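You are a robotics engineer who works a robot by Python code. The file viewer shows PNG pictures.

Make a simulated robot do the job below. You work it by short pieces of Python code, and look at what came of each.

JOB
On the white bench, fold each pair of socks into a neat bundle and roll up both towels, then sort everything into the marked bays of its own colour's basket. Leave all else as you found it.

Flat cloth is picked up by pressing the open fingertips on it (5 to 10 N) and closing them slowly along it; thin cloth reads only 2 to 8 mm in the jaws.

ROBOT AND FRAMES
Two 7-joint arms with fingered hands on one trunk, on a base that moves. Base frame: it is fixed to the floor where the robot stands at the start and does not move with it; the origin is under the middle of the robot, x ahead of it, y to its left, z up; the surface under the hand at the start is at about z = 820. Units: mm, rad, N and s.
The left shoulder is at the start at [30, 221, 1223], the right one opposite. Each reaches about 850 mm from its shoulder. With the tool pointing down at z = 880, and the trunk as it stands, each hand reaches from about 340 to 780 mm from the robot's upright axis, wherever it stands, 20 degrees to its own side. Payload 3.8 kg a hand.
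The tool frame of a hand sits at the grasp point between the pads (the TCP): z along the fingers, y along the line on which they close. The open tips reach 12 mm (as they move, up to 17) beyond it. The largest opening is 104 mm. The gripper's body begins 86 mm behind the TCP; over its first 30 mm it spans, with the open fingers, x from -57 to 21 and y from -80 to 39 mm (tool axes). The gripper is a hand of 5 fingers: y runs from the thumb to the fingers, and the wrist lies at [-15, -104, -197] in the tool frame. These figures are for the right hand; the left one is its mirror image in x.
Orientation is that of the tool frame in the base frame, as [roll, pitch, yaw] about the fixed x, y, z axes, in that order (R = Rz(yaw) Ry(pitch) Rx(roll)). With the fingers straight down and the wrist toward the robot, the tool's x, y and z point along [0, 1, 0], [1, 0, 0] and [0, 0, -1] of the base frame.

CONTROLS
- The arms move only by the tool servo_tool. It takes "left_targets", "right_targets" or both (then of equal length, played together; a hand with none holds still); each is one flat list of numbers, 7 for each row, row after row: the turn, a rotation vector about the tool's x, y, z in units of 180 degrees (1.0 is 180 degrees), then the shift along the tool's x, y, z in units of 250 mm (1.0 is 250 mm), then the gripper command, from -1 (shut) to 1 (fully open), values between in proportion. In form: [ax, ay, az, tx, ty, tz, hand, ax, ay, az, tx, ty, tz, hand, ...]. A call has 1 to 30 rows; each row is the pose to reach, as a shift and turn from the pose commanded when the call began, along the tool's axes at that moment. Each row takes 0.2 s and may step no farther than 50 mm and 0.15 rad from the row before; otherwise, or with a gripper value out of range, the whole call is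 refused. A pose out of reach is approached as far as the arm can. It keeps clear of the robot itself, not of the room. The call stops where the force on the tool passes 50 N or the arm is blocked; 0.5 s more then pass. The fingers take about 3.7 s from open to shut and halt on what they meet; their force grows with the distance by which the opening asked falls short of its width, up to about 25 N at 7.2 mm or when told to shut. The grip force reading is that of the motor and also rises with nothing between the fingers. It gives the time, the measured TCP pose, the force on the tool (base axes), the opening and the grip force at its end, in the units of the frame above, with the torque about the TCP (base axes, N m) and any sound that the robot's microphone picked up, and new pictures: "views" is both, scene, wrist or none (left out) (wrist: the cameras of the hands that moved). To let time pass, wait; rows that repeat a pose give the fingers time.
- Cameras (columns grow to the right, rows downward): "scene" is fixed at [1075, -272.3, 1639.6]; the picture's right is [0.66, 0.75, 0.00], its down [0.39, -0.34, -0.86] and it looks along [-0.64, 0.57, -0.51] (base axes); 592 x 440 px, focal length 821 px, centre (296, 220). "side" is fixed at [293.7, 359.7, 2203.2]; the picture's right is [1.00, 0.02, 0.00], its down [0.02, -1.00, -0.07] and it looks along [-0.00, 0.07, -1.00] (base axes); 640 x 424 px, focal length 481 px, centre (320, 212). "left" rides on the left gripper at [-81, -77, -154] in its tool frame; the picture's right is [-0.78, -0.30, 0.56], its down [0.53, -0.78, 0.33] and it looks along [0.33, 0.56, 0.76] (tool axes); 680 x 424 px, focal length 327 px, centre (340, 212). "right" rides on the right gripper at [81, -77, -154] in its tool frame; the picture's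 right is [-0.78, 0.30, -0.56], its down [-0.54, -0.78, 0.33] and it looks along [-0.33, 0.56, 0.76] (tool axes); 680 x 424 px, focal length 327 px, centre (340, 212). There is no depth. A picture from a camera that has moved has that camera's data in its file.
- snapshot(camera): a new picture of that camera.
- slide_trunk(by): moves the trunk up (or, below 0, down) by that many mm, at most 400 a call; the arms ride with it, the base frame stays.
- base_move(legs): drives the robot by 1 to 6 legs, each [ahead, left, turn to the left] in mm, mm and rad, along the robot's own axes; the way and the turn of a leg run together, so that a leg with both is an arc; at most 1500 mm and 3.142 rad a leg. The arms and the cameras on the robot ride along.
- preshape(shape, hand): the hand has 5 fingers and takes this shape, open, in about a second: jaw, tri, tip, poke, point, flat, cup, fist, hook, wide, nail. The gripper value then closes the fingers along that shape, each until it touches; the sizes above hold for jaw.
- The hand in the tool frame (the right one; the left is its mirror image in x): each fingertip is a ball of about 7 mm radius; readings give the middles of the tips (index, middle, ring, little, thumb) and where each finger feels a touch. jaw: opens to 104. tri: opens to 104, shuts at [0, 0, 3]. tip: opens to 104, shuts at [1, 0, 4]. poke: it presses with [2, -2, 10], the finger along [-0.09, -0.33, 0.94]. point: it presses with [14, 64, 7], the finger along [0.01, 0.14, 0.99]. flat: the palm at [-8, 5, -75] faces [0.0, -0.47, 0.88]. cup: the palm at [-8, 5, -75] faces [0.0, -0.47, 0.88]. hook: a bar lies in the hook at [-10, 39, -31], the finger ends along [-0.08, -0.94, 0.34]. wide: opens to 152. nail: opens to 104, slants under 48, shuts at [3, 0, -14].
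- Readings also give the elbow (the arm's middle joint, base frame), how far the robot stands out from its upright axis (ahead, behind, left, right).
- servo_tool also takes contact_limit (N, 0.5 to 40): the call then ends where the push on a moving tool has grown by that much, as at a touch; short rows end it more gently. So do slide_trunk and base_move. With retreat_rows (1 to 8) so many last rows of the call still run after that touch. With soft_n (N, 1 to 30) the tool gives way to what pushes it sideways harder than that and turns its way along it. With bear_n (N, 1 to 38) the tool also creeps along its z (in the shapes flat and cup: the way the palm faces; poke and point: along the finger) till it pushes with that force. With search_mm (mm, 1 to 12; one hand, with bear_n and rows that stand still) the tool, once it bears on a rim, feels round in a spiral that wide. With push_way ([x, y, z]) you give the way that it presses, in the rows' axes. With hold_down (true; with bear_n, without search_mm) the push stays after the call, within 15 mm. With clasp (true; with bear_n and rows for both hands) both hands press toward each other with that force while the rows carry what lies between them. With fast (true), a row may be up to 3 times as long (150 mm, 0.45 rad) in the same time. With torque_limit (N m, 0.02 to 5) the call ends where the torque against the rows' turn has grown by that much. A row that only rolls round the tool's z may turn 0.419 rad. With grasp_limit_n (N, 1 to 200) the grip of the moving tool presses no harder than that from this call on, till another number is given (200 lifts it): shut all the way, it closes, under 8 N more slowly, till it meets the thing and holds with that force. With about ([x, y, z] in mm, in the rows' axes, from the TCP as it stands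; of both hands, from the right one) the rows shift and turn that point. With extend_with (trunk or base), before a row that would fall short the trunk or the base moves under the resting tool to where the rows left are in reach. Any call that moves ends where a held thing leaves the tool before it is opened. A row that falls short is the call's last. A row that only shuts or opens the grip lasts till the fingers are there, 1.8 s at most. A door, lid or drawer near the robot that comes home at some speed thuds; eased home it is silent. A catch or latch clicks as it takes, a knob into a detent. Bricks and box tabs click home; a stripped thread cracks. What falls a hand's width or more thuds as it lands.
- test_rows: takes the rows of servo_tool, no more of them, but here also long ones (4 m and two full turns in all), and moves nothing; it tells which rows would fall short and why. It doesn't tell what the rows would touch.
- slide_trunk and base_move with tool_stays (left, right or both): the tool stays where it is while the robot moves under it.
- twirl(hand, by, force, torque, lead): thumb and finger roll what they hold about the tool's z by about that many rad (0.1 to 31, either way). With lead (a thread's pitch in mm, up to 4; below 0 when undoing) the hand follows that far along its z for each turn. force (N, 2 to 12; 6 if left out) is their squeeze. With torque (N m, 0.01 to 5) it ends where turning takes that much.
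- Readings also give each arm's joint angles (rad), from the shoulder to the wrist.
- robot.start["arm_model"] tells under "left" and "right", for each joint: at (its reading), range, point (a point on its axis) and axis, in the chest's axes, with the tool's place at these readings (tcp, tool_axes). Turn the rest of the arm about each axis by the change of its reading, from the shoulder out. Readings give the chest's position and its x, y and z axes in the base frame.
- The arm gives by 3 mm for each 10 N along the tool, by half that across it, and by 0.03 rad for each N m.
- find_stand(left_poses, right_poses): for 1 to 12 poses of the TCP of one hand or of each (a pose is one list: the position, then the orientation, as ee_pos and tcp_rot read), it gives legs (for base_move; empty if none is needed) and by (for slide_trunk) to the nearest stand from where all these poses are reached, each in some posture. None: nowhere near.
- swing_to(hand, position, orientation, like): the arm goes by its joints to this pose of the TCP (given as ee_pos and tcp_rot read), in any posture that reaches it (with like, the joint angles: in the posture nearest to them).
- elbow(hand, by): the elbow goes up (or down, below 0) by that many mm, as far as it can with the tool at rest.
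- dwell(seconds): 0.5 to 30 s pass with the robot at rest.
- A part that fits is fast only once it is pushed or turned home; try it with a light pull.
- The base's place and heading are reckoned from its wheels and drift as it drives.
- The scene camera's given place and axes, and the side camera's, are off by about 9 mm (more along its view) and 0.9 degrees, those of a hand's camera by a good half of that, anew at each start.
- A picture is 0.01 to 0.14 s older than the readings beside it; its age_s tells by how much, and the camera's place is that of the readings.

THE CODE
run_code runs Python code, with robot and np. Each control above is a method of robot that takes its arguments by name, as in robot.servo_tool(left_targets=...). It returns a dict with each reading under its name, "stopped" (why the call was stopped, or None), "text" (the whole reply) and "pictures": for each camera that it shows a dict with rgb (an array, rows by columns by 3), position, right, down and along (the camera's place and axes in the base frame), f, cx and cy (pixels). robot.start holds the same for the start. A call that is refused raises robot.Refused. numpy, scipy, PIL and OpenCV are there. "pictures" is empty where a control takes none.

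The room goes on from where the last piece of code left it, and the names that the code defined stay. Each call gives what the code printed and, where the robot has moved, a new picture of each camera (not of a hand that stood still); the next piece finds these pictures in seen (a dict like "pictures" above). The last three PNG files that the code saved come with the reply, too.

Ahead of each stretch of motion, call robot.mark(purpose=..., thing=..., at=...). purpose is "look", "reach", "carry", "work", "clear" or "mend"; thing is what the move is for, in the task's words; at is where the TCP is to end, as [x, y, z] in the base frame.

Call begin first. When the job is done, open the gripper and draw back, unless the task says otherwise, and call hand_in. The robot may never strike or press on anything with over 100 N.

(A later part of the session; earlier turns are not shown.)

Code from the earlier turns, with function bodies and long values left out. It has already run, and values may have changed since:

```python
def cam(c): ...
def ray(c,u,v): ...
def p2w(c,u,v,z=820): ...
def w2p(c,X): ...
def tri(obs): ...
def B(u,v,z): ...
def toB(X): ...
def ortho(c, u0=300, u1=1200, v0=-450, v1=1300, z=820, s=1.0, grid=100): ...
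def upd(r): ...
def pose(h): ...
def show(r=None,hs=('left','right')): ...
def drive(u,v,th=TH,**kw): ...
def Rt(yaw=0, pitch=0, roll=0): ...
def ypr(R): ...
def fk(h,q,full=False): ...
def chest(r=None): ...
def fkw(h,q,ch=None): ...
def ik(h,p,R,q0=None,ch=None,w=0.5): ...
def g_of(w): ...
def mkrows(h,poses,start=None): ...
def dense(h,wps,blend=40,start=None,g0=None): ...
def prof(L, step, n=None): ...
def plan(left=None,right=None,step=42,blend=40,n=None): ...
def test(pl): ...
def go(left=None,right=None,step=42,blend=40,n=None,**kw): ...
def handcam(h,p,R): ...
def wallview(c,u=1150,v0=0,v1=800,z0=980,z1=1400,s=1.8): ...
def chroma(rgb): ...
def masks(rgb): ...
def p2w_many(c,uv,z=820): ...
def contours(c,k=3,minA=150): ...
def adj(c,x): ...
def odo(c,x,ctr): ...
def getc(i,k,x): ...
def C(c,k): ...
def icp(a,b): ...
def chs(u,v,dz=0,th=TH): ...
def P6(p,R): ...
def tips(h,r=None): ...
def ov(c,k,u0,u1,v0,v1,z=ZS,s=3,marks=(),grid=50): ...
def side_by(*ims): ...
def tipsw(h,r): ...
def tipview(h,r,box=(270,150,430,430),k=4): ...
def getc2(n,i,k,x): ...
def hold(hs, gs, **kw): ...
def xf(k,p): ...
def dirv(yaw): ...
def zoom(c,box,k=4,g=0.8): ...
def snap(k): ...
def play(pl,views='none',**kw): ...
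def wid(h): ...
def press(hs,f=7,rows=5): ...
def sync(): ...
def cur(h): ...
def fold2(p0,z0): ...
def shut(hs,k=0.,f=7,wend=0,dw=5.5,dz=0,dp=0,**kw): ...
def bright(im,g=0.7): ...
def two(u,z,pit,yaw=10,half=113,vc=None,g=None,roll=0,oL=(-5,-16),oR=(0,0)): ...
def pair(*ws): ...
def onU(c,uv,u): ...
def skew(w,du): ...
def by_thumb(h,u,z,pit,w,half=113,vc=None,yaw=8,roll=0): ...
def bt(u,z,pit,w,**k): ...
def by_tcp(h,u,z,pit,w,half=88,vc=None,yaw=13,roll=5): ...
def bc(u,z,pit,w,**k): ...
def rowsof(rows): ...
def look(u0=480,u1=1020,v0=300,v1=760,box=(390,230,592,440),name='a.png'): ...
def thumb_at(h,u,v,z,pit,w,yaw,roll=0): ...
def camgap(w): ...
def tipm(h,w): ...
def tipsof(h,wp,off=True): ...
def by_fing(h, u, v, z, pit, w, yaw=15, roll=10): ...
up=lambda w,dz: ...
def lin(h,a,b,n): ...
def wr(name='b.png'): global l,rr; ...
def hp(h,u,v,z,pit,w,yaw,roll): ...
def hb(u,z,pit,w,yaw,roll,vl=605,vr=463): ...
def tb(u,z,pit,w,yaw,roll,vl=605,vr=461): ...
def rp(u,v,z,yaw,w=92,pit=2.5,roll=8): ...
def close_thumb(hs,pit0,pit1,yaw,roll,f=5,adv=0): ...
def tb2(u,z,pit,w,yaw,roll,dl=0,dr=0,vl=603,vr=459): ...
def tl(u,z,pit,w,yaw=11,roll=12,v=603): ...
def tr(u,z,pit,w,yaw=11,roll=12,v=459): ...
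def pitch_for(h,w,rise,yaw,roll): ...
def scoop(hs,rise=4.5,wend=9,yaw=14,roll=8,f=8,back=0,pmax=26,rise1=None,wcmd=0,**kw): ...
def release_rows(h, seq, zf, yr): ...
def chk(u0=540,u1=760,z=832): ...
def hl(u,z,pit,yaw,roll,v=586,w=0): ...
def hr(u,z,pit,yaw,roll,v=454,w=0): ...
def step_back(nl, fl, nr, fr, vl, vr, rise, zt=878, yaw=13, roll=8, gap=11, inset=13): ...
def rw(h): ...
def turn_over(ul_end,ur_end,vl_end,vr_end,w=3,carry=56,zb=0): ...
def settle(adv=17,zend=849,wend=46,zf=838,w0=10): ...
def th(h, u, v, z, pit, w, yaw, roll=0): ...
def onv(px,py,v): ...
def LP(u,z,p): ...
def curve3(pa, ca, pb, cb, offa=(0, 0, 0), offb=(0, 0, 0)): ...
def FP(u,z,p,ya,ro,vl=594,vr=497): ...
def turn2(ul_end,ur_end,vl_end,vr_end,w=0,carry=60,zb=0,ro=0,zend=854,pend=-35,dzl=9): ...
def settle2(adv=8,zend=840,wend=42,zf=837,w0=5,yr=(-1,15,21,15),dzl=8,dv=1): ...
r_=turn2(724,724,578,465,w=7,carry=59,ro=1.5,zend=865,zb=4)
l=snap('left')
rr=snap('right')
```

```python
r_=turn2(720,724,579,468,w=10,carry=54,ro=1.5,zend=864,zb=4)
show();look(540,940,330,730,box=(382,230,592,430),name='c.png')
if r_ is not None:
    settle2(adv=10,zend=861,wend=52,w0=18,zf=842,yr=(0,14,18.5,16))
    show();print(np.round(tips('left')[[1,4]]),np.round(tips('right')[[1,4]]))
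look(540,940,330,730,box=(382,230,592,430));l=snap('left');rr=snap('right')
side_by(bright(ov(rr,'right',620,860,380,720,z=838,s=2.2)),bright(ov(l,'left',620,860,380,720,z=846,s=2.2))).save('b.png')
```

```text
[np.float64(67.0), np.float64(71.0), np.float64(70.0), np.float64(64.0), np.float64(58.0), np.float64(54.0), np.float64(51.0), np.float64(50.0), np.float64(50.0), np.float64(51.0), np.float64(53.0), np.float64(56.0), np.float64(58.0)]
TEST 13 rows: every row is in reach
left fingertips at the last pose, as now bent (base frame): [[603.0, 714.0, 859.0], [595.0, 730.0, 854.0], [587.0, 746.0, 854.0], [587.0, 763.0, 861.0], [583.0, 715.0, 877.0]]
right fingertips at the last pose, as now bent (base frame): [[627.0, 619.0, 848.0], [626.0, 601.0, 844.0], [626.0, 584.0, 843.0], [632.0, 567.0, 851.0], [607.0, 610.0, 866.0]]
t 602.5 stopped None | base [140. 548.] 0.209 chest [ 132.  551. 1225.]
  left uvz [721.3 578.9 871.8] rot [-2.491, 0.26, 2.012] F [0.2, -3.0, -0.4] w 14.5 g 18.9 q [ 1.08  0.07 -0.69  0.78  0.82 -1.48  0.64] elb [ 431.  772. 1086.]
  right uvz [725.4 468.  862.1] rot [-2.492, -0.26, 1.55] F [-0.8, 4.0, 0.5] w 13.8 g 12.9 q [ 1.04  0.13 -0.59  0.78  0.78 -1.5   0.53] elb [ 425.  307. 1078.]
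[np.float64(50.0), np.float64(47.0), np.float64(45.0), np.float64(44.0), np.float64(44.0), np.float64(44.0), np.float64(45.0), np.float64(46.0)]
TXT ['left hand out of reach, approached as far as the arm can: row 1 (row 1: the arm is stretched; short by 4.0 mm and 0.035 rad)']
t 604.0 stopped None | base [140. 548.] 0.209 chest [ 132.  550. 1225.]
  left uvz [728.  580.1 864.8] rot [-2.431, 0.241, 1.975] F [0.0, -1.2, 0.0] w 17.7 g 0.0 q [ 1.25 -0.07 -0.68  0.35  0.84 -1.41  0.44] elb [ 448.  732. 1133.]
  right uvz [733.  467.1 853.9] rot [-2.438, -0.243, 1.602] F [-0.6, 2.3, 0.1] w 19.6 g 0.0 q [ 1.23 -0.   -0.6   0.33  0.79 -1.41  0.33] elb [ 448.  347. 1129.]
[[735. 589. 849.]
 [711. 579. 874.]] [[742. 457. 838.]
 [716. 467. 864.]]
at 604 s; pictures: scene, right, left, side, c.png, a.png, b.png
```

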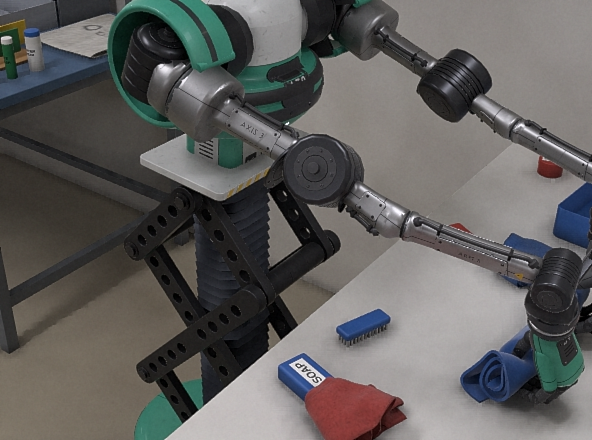

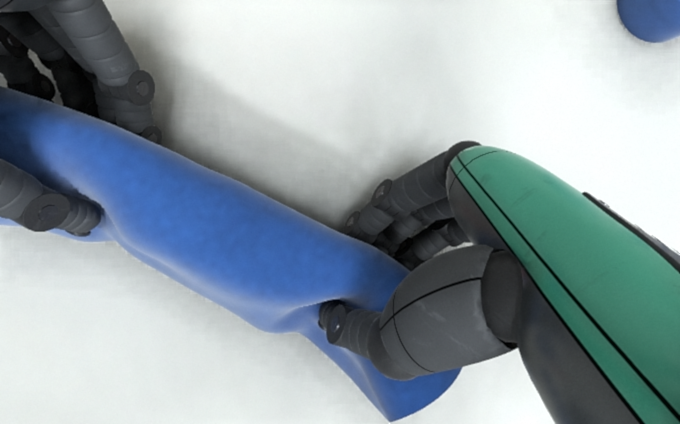

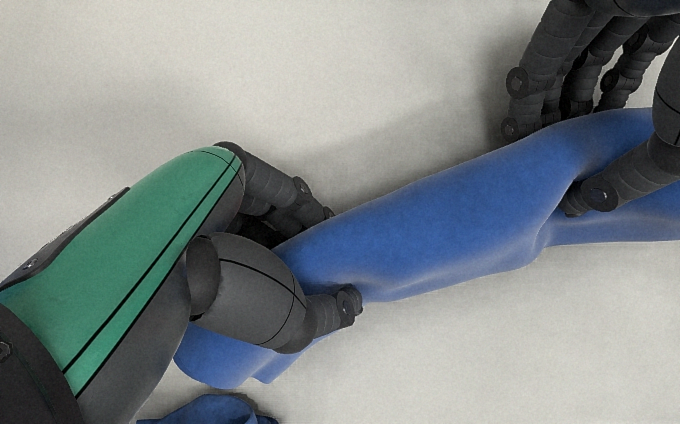

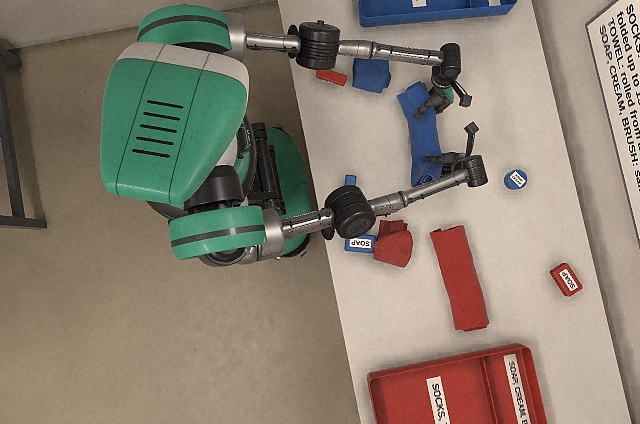

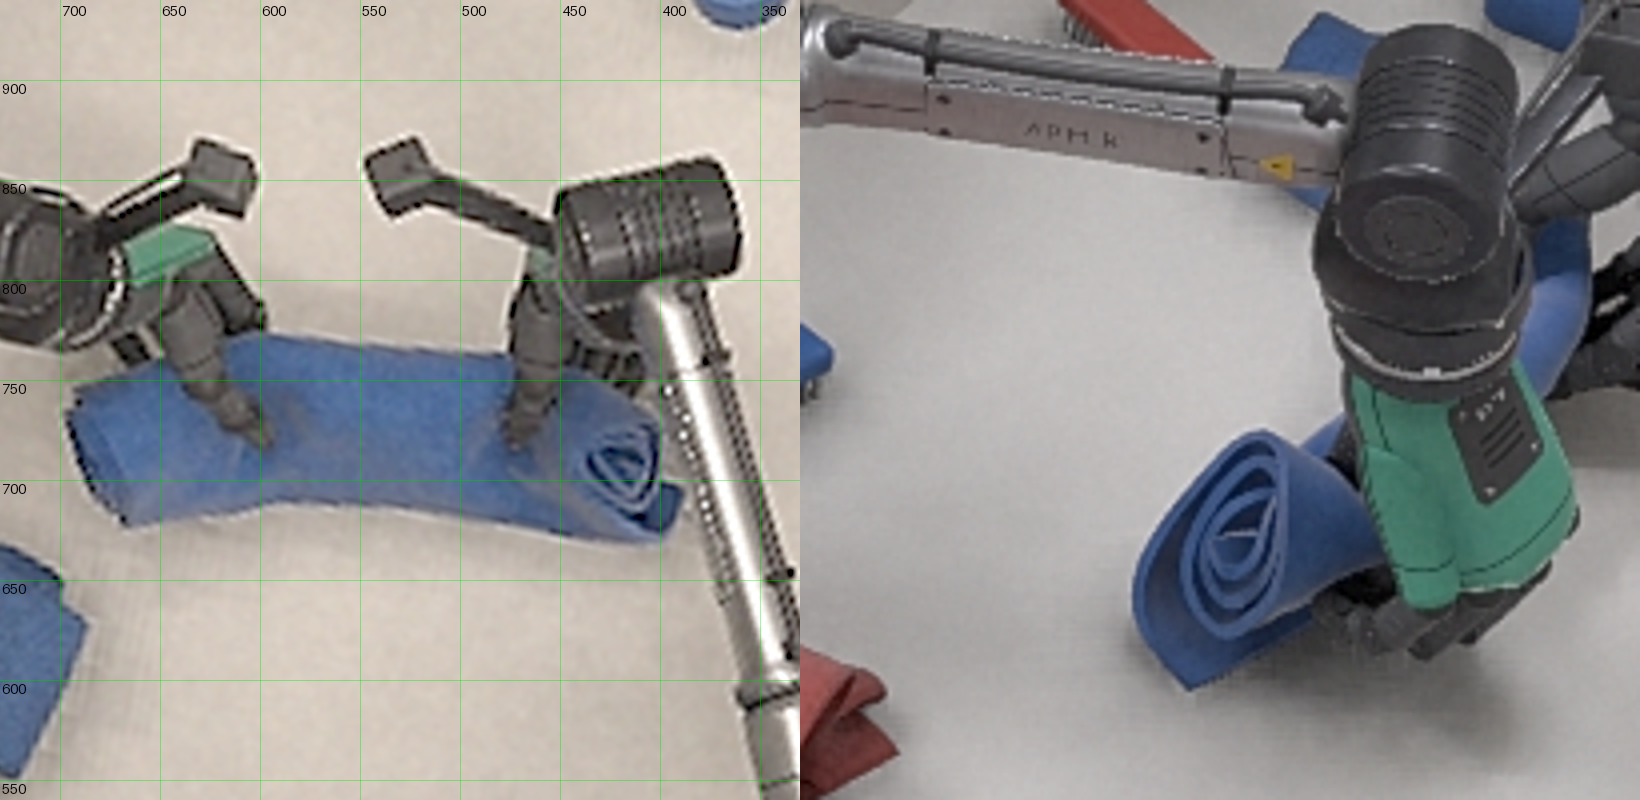

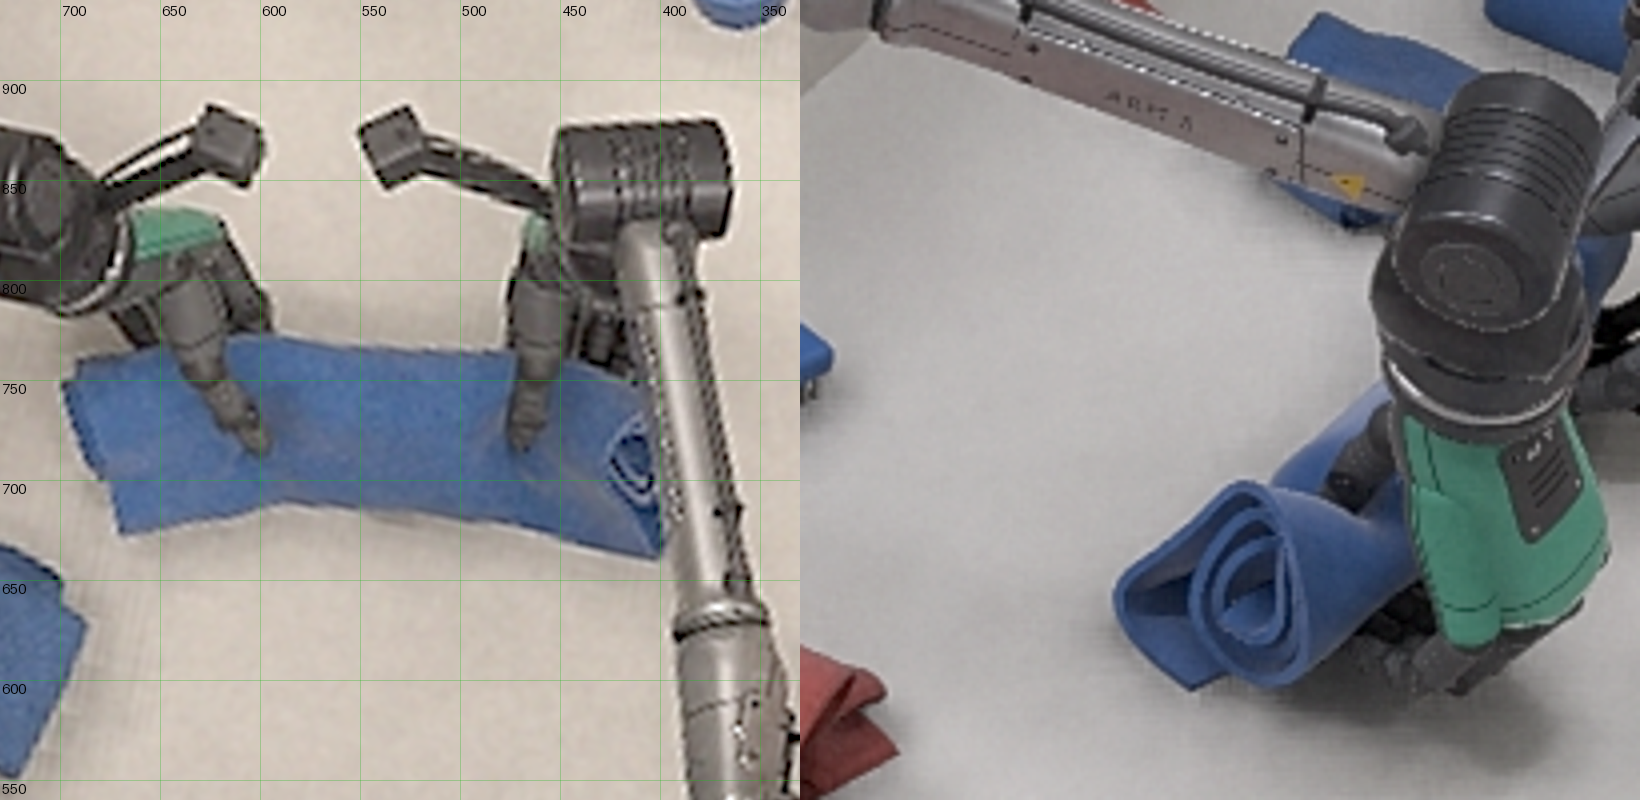

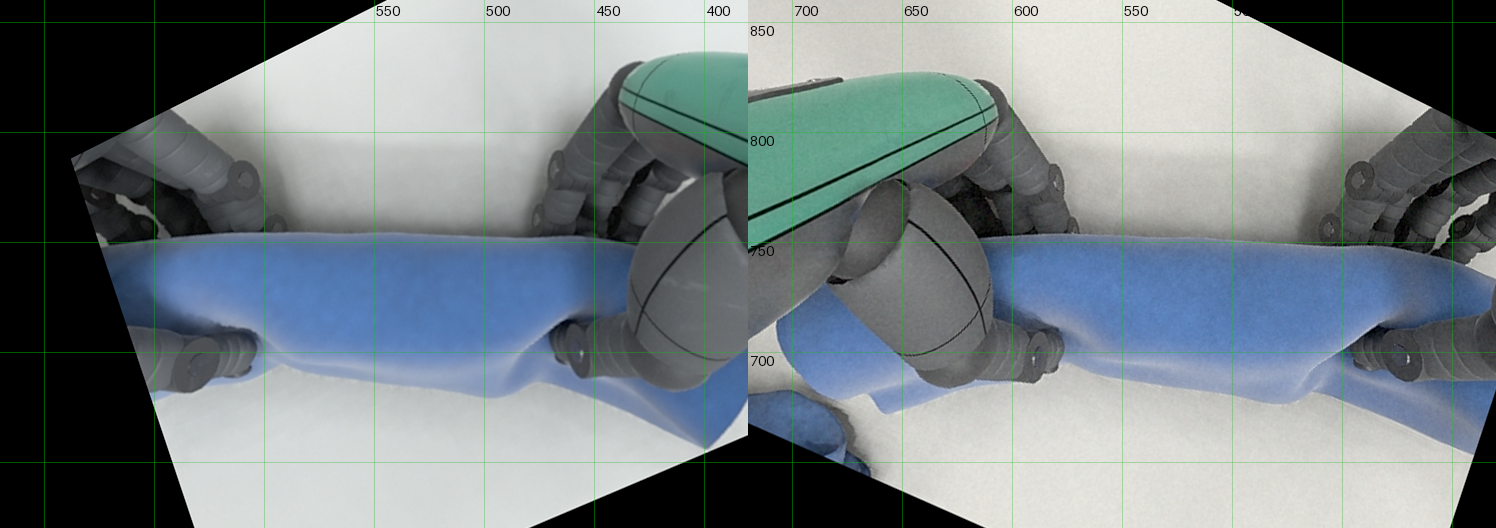

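```python
robot.mark(purpose='carry',thing='blue towel roll',at=B(735,1050,860).tolist())
sync()
pL,RL=pose('left');pR,RR=pose('right')
L1=[hl(724,866,-36,-1,18.5,579,15),hl(722,867,-35,-1,18.5,579,11),hl(722,867,-35,-1,18.5,579,8),hl(722,867,-35,-1,18.5,579,8)]
R1=[hr(729,856,-36,-1,18.5,468,15),hr(726,858,-35,-1,18.5,468,11),hr(726,858,-35,-1,18.5,468,8),hr(726,858,-35,-1,18.5,468,8)]
play(dict(left=L1,right=R1));show()
if min(rw('left'),rw('right'))>9:
    pl=plan(left=[hl(716,910,-28,3,18,579,8),hl(712,1000,-12,11,16,579,8)],right=[hr(718,901,-28,3,18,468,8),hr(712,991,-12,11,16,468,8)],step=28,blend=20)
    print([camgap(x)[1] for x in zip(pl['left'],pl['right'])]);t=test(pl)
    if 'every row' in t['text']: play(pl);show()
look(540,940,330,730,box=(402,130,592,330));wr()
```

```text
t 605.9 stopped None | base [140. 548.] 0.209 chest [ 132.  550. 1225.]
  left uvz [722.  579.  867.2] rot [-2.502, 0.264, 1.988] F [0.2, -0.5, 0.1] w 10.8 g 13.2 q [ 1.08  0.06 -0.69  0.76  0.81 -1.46  0.61] elb [ 431.  771. 1085.]
  right uvz [726.4 468.3 857.5] rot [-2.502, -0.262, 1.576] F [-0.4, 1.5, 0.0] w 10.1 g 12.2 q [ 1.04  0.12 -0.6   0.77  0.78 -1.48  0.5 ] elb [ 426.  309. 1078.]
[np.float64(54.0), np.float64(52.0), np.float64(51.0), np.float64(51.0), np.float64(53.0), np.float64(55.0), np.float64(57.0)]
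TEST 7 rows: every row is in reach
left fingertips at the last pose, as now bent (base frame): [[589.0, 708.0, 995.0], [587.0, 725.0, 991.0], [582.0, 742.0, 990.0], [584.0, 759.0, 998.0], [563.0, 713.0, 1000.0]]
right fingertips at the last pose, as now bent (base frame): [[607.0, 617.0, 985.0], [612.0, 601.0, 982.0], [615.0, 584.0, 981.0], [622.0, 568.0, 989.0], [584.0, 602.0, 991.0]]
t 608.0 stopped None | base [140. 548.] 0.209 chest [ 132.  551. 1226.]
  left uvz [711.9 578.9 999.7] rot [-2.931, 0.275, 1.65] F [-0.3, -0.3, -0.3] w 10.1 g 7.9 q [ 1.01  0.29 -0.69  1.46  0.79 -1.52  0.62] elb [ 416.  838. 1074.]
  right uvz [711.1 467.5 991.6] rot [-2.931, -0.273, 1.913] F [-0.1, 1.0, -0.4] w 7.6 g 2.5 q [ 0.92  0.36 -0.57  1.51  0.79 -1.55  0.52] elb [ 398.  241. 1059.]
at 611 s; pictures: scene, right, left, side, a.png, b.png
```

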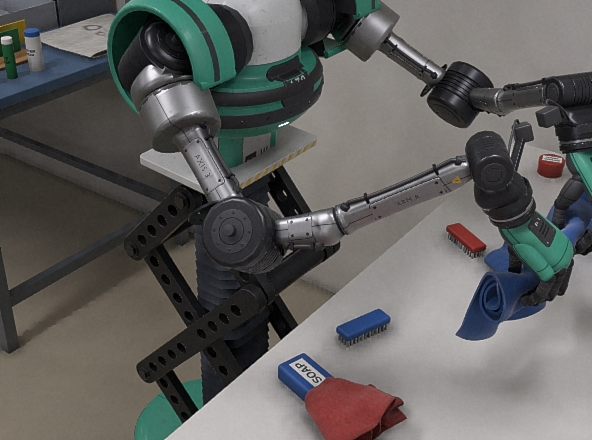

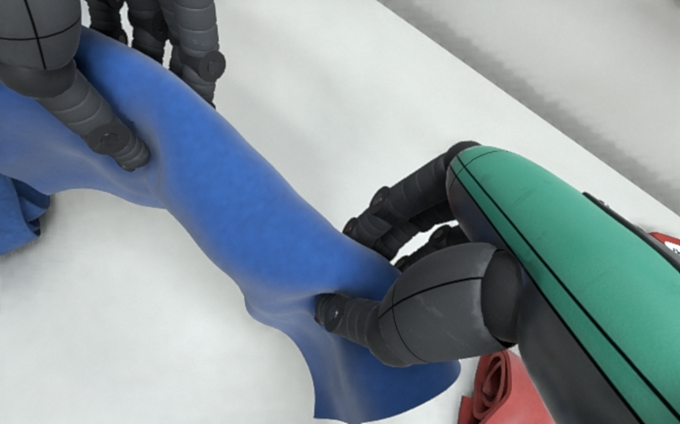

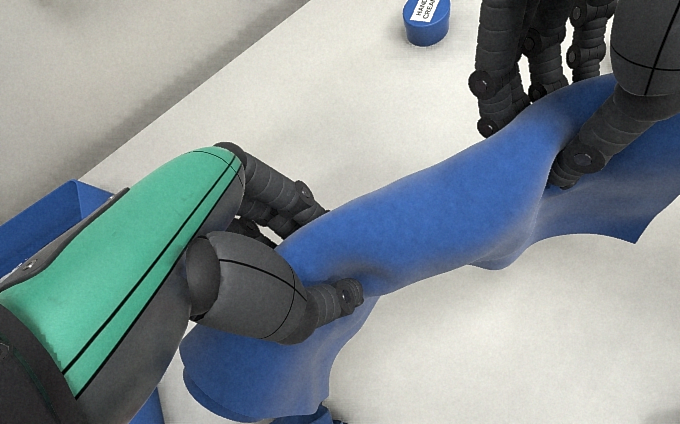

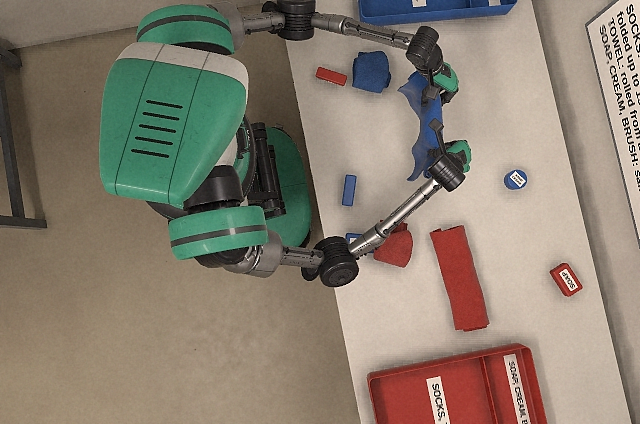

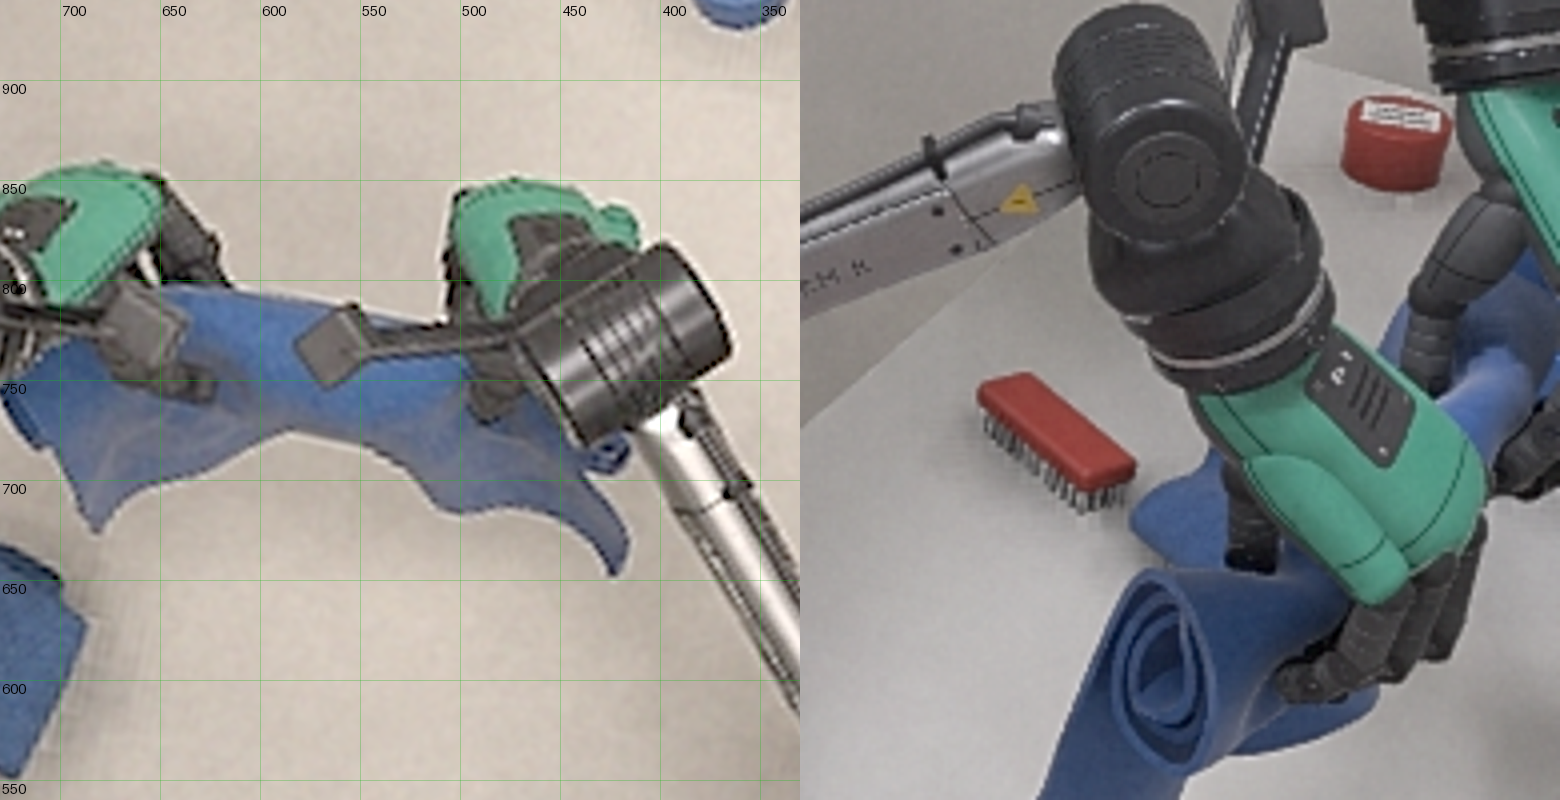

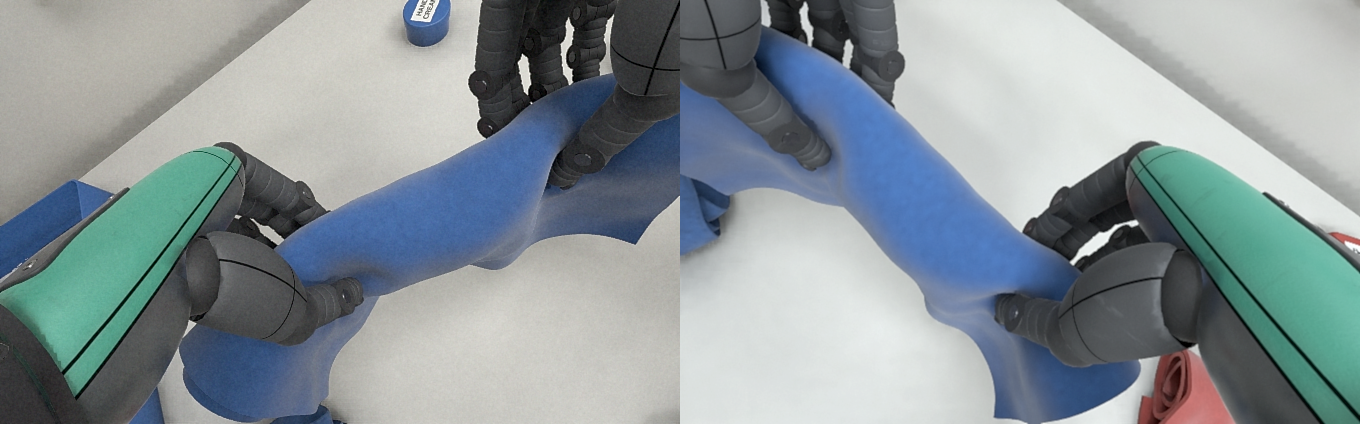

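```python
pl=plan(left=[hl(725,1030,-2,14,14,579,4)],right=[hr(725,1021,-2,14,14,468,3)],n=3)
play(pl);show()
if min(rw('left'),rw('right'))>4:
    drive(180,1020);sync();show()
wr()
```

```text
t 611.9 stopped None | base [140. 548.] 0.209 chest [ 132.  551. 1226.]
  left uvz [ 725.5  579.  1030.4] rot [-3.097, 0.241, 1.545] F [0.1, -0.3, -0.2] w 7.4 g 11.2 q [ 1.02  0.32 -0.69  1.54  0.75 -1.45  0.56] elb [ 415.  846. 1078.]
  right uvz [ 725.8  468.1 1020.6] rot [-3.1, -0.244, 2.011] F [0.1, 0.7, -0.5] w 6.2 g 10.6 q [ 0.92  0.39 -0.56  1.58  0.76 -1.47  0.45] elb [ 395.  234. 1061.]
t 620.2 stopped stopped in leg 1: the robot was blocked (the scanner: something stands in the base's way); the commanded pose is now the measured one | base [ 180. 1010.] 0.205 chest [ 168. 1008. 1226.]
  left uvz [ 761.  1034.2 1030.1] rot [-3.1, 0.244, 1.541] F [0.1, -0.4, -0.3] w 6.9 g 9.8 q [ 1.01  0.32 -0.68  1.54  0.75 -1.45  0.56] elb [ 451. 1303. 1077.]
  right uvz [ 760.9  923.8 1020.7] rot [-3.1, -0.246, 2.008] F [0.0, 0.7, -0.4] w 4.4 g 7.6 q [ 0.92  0.39 -0.56  1.58  0.76 -1.47  0.46] elb [ 430.  691. 1061.]
at 620 s; pictures: scene, right, left, side, b.png
```

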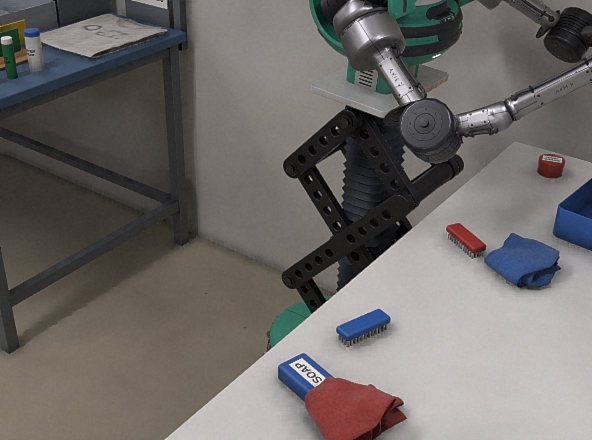

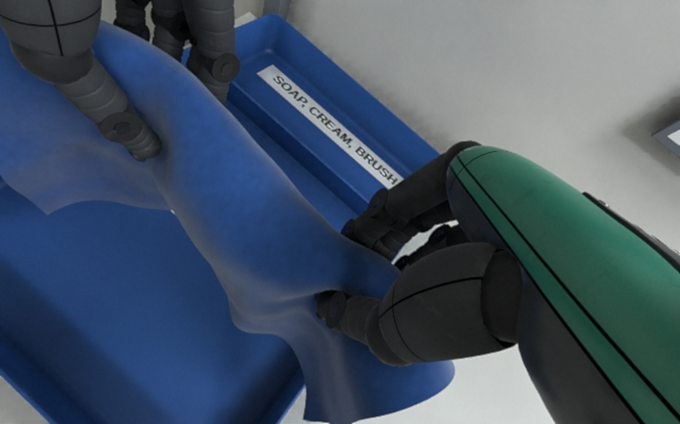

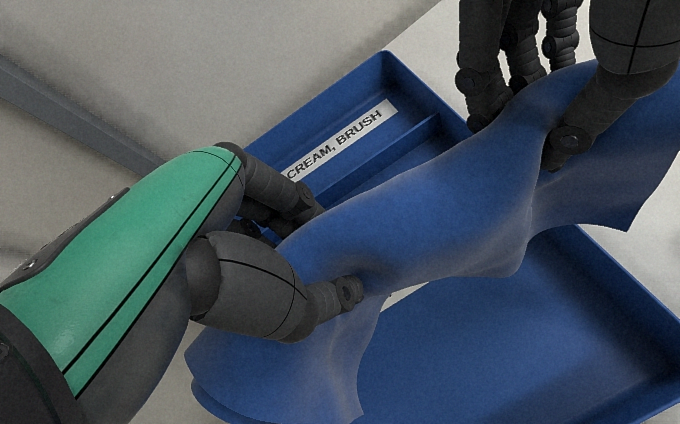

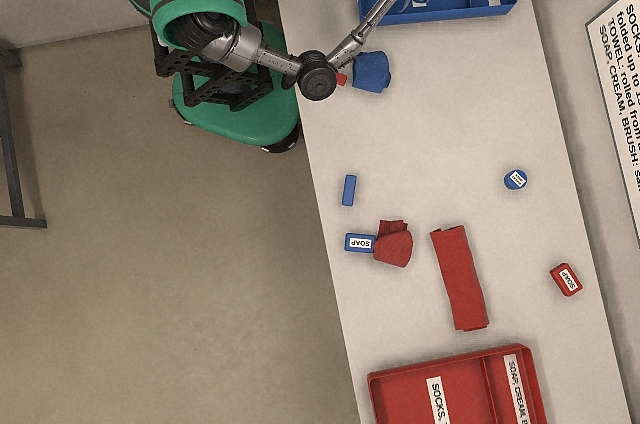

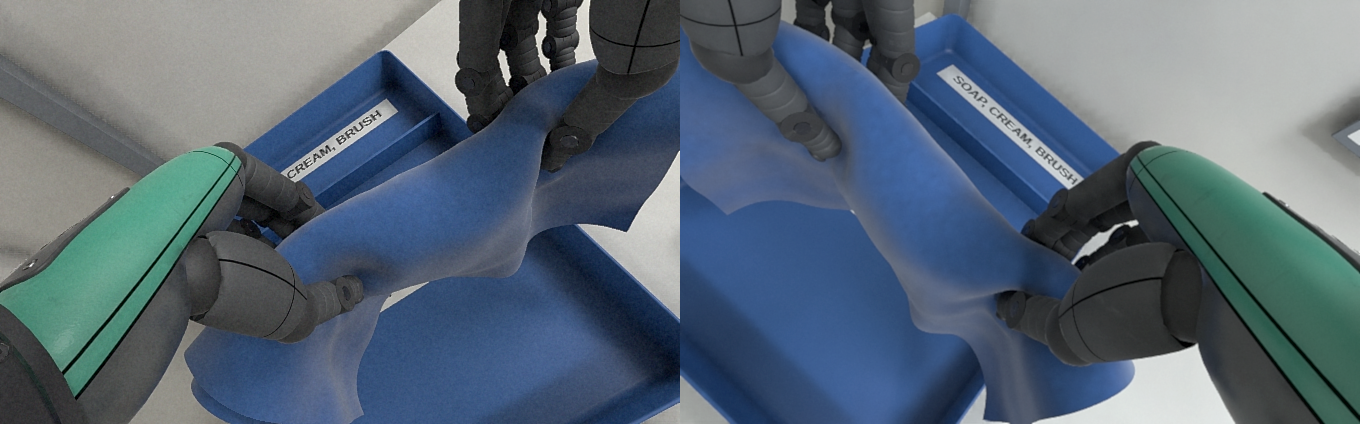

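```python
print(toB(tri([(C(l,'left'),385,51),(C(rr,'right'),0,0)])[0]) if 0 else '')
side_by(bright(ov(rr,'right',560,1120,800,1300,z=896,s=1.5)),bright(ov(l,'left',560,1120,800,1300,z=904,s=1.5))).save('a.png')
bright(ov(snap('side'),'side',560,1120,700,1100,z=896,s=1.5)).save('c.png')
```

```text
at 620 s; pictures: a.png, c.png
```

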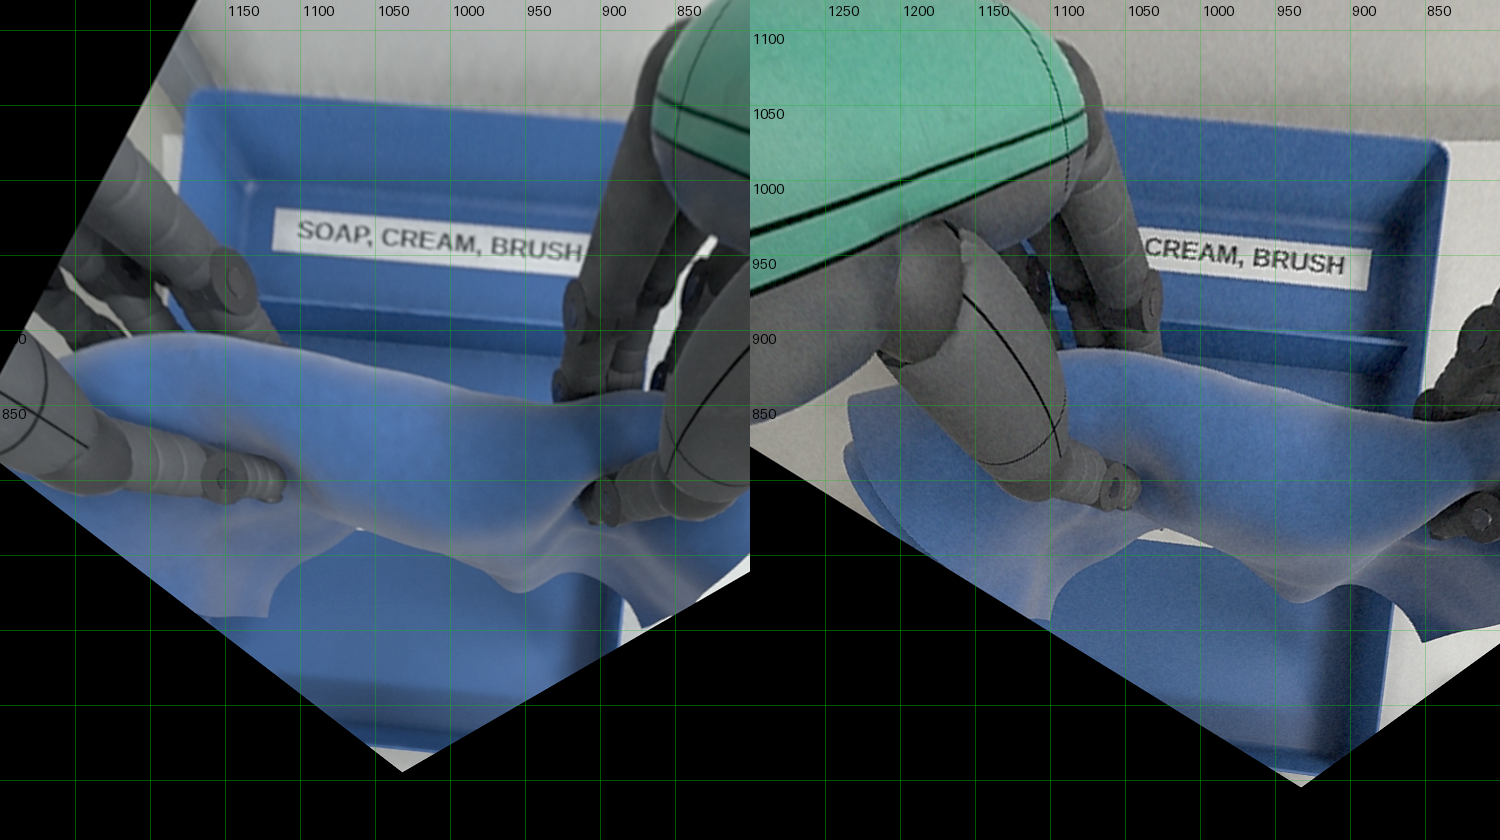

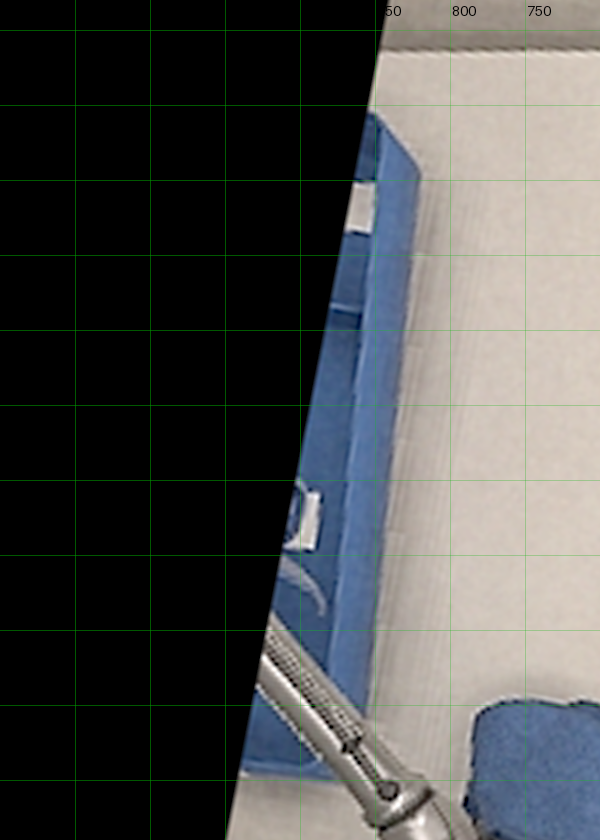

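```python
sync()
def BK(u,z,p,ya,ro,wl,wr_,dv=0,v0=970,u0=724,sp=110,ang=-6):
    # right TCP on a line along the basket's axis; left hand beside it
    v=v0+dv+(u-u0)*np.tan(np.radians(ang))
    return hl(u+11,z+9,p,ya-ang,ro,v+sp,wl),hr(u,z,p,ya+ang,ro,v,wr_)
pl=plan(**pair(BK(800,1000,0,14,14,2,1),BK(815,925,2,14,14,2,1),BK(795,892,2,14,14,2,1),BK(745,870,-6,12,15,2,1)),step=26,blend=18)
print([camgap(x)[1] for x in zip(pl['left'],pl['right'])]);t=test(pl)
if 'every row' in t['text']:
    play({h:pl[h][:5] for h in pl});show()
    wr('c.png')
    side_by(bright(ov(rr,'right',560,1120,800,1300,z=896,s=1.5)),bright(ov(l,'left',560,1120,800,1300,z=904,s=1.5))).save('a.png')
    rest={h:pl[h][5:] for h in pl}
```

```text
[np.float64(64.0), np.float64(64.0), np.float64(65.0), np.float64(68.0), np.float64(69.0), np.float64(70.0), np.float64(70.0), np.float64(69.0), np.float64(66.0), np.float64(62.0), np.float64(60.0)]
TEST 11 rows: every row is in reach
left fingertips at the last pose, as now bent (base frame): [[528.0, 1203.0, 875.0], [527.0, 1220.0, 870.0], [524.0, 1238.0, 870.0], [527.0, 1255.0, 879.0], [502.0, 1210.0, 878.0]]
right fingertips at the last pose, as now bent (base frame): [[536.0, 1112.0, 864.0], [540.0, 1096.0, 861.0], [540.0, 1078.0, 861.0], [545.0, 1061.0, 870.0], [511.0, 1100.0, 868.0]]
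TXT ['stops so far: 1']
t 622.0 stopped None | base [ 180. 1010.] 0.205 chest [ 168. 1008. 1226.]
  left uvz [ 819.3 1071.7  968.2] rot [3.118, 0.244, 1.425] F [-0.1, -1.0, -0.2] w 6.7 g 15.4 q [ 0.99  0.32 -0.65  1.25  0.84 -1.19  0.22] elb [ 449. 1302. 1072.]
  right uvz [808.8 960.9 954.8] rot [3.118, -0.243, 1.929] F [-0.1, 1.4, -0.3] w 3.2 g 24.6 q [ 0.9   0.26 -0.64  1.36  0.58 -1.22  0.51] elb [ 434.  727. 1049.]
at 623 s; pictures: scene, right, left, side, c.png, a.png
```

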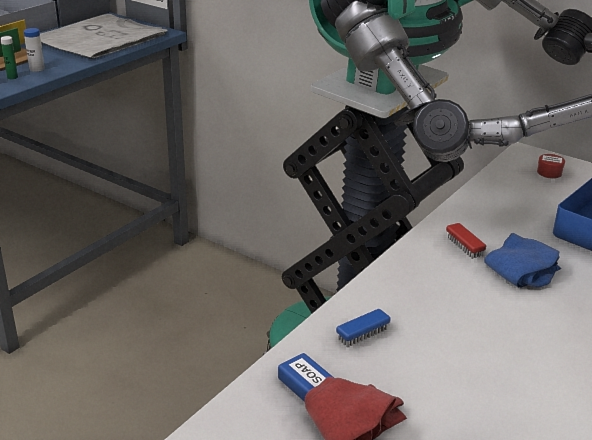

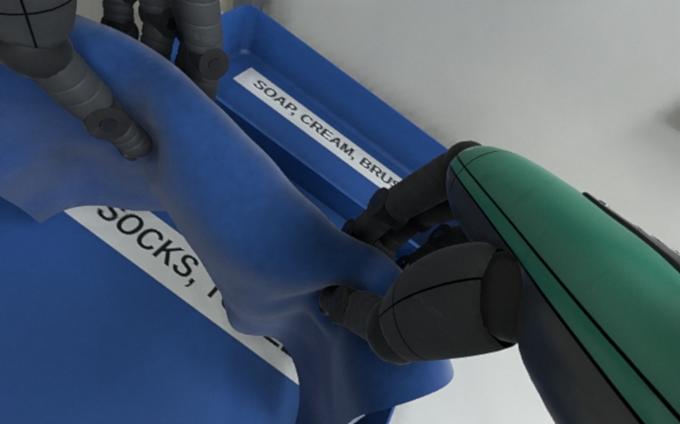

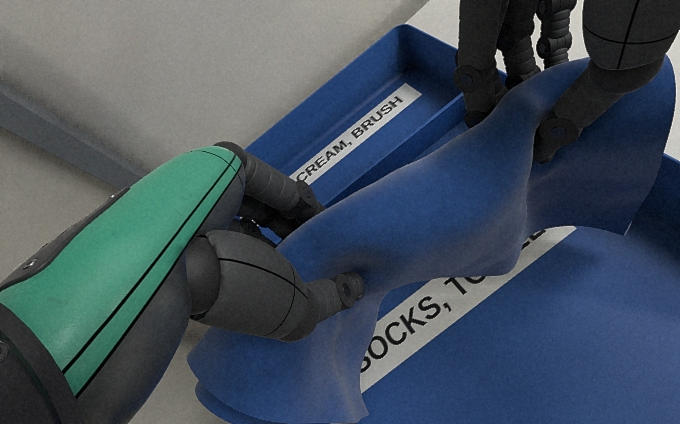

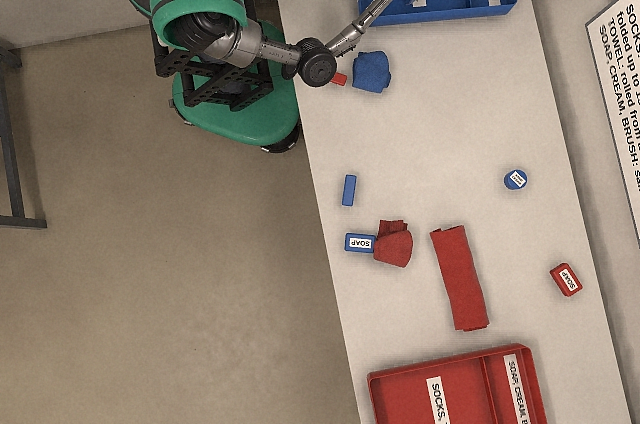

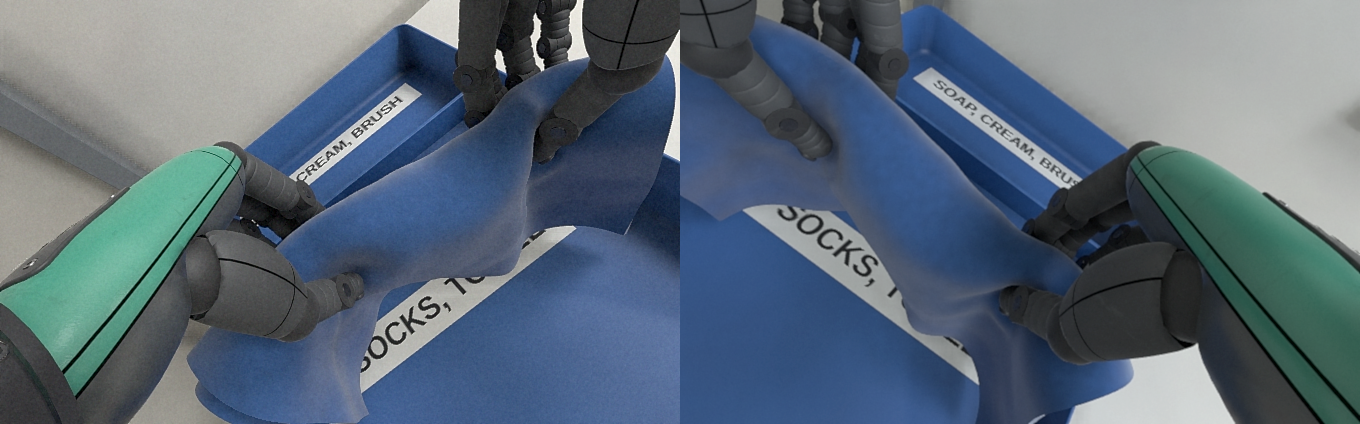

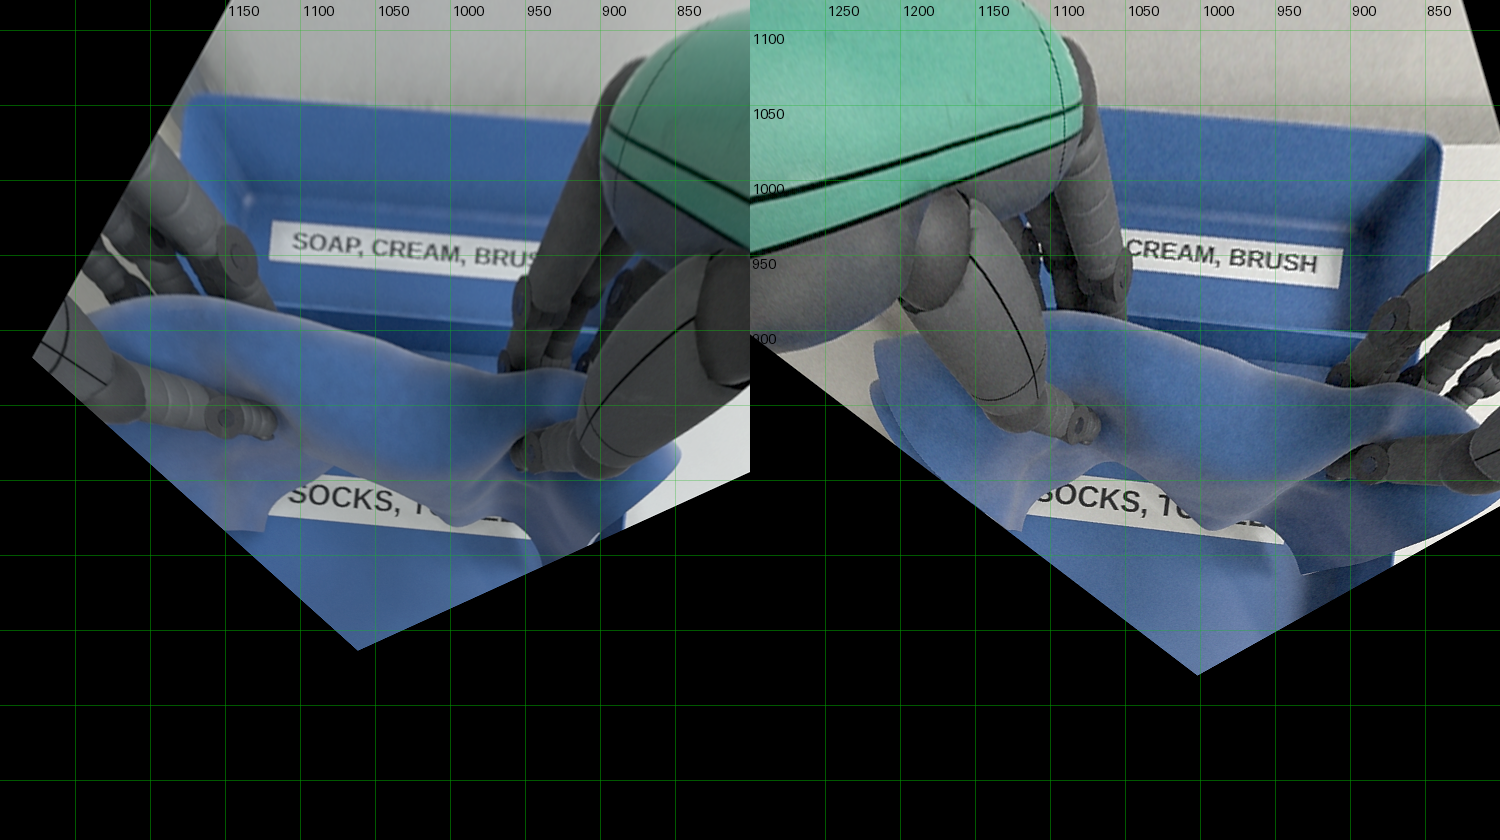

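```python
pl=plan(**pair(BK(815,922,2,14,14,2,1,dv=5),BK(795,892,2,14,14,2,1,dv=5),BK(742,866,-6,12,15,2,1,dv=5)),step=26,blend=18)
play(pl);show()
wr()
side_by(bright(ov(rr,'right',600,900,860,1240,z=850,s=2)),bright(ov(l,'left',600,900,860,1240,z=858,s=2))).save('a.png')
```

```text
TXT ['stops so far: 1']
t 624.8 stopped None | base [ 180. 1010.] 0.205 chest [ 168. 1008. 1226.]
  left uvz [ 752.5 1082.7  876.1] rot [-3.037, 0.262, 1.495] F [0.2, -1.4, -0.2] w 6.2 g 14.5 q [ 0.76  0.4  -0.67  1.42  0.79 -1.19  0.33] elb [ 404. 1326. 1027.]
  right uvz [742.3 972.5 866.1] rot [-3.035, -0.259, 1.854] F [-0.6, 2.0, 0.3] w 3.0 g 24.6 q [ 0.7   0.28 -0.68  1.48  0.51 -1.23  0.63] elb [ 392.  722. 1006.]
at 625 s; pictures: scene, right, left, side, b.png, a.png
```

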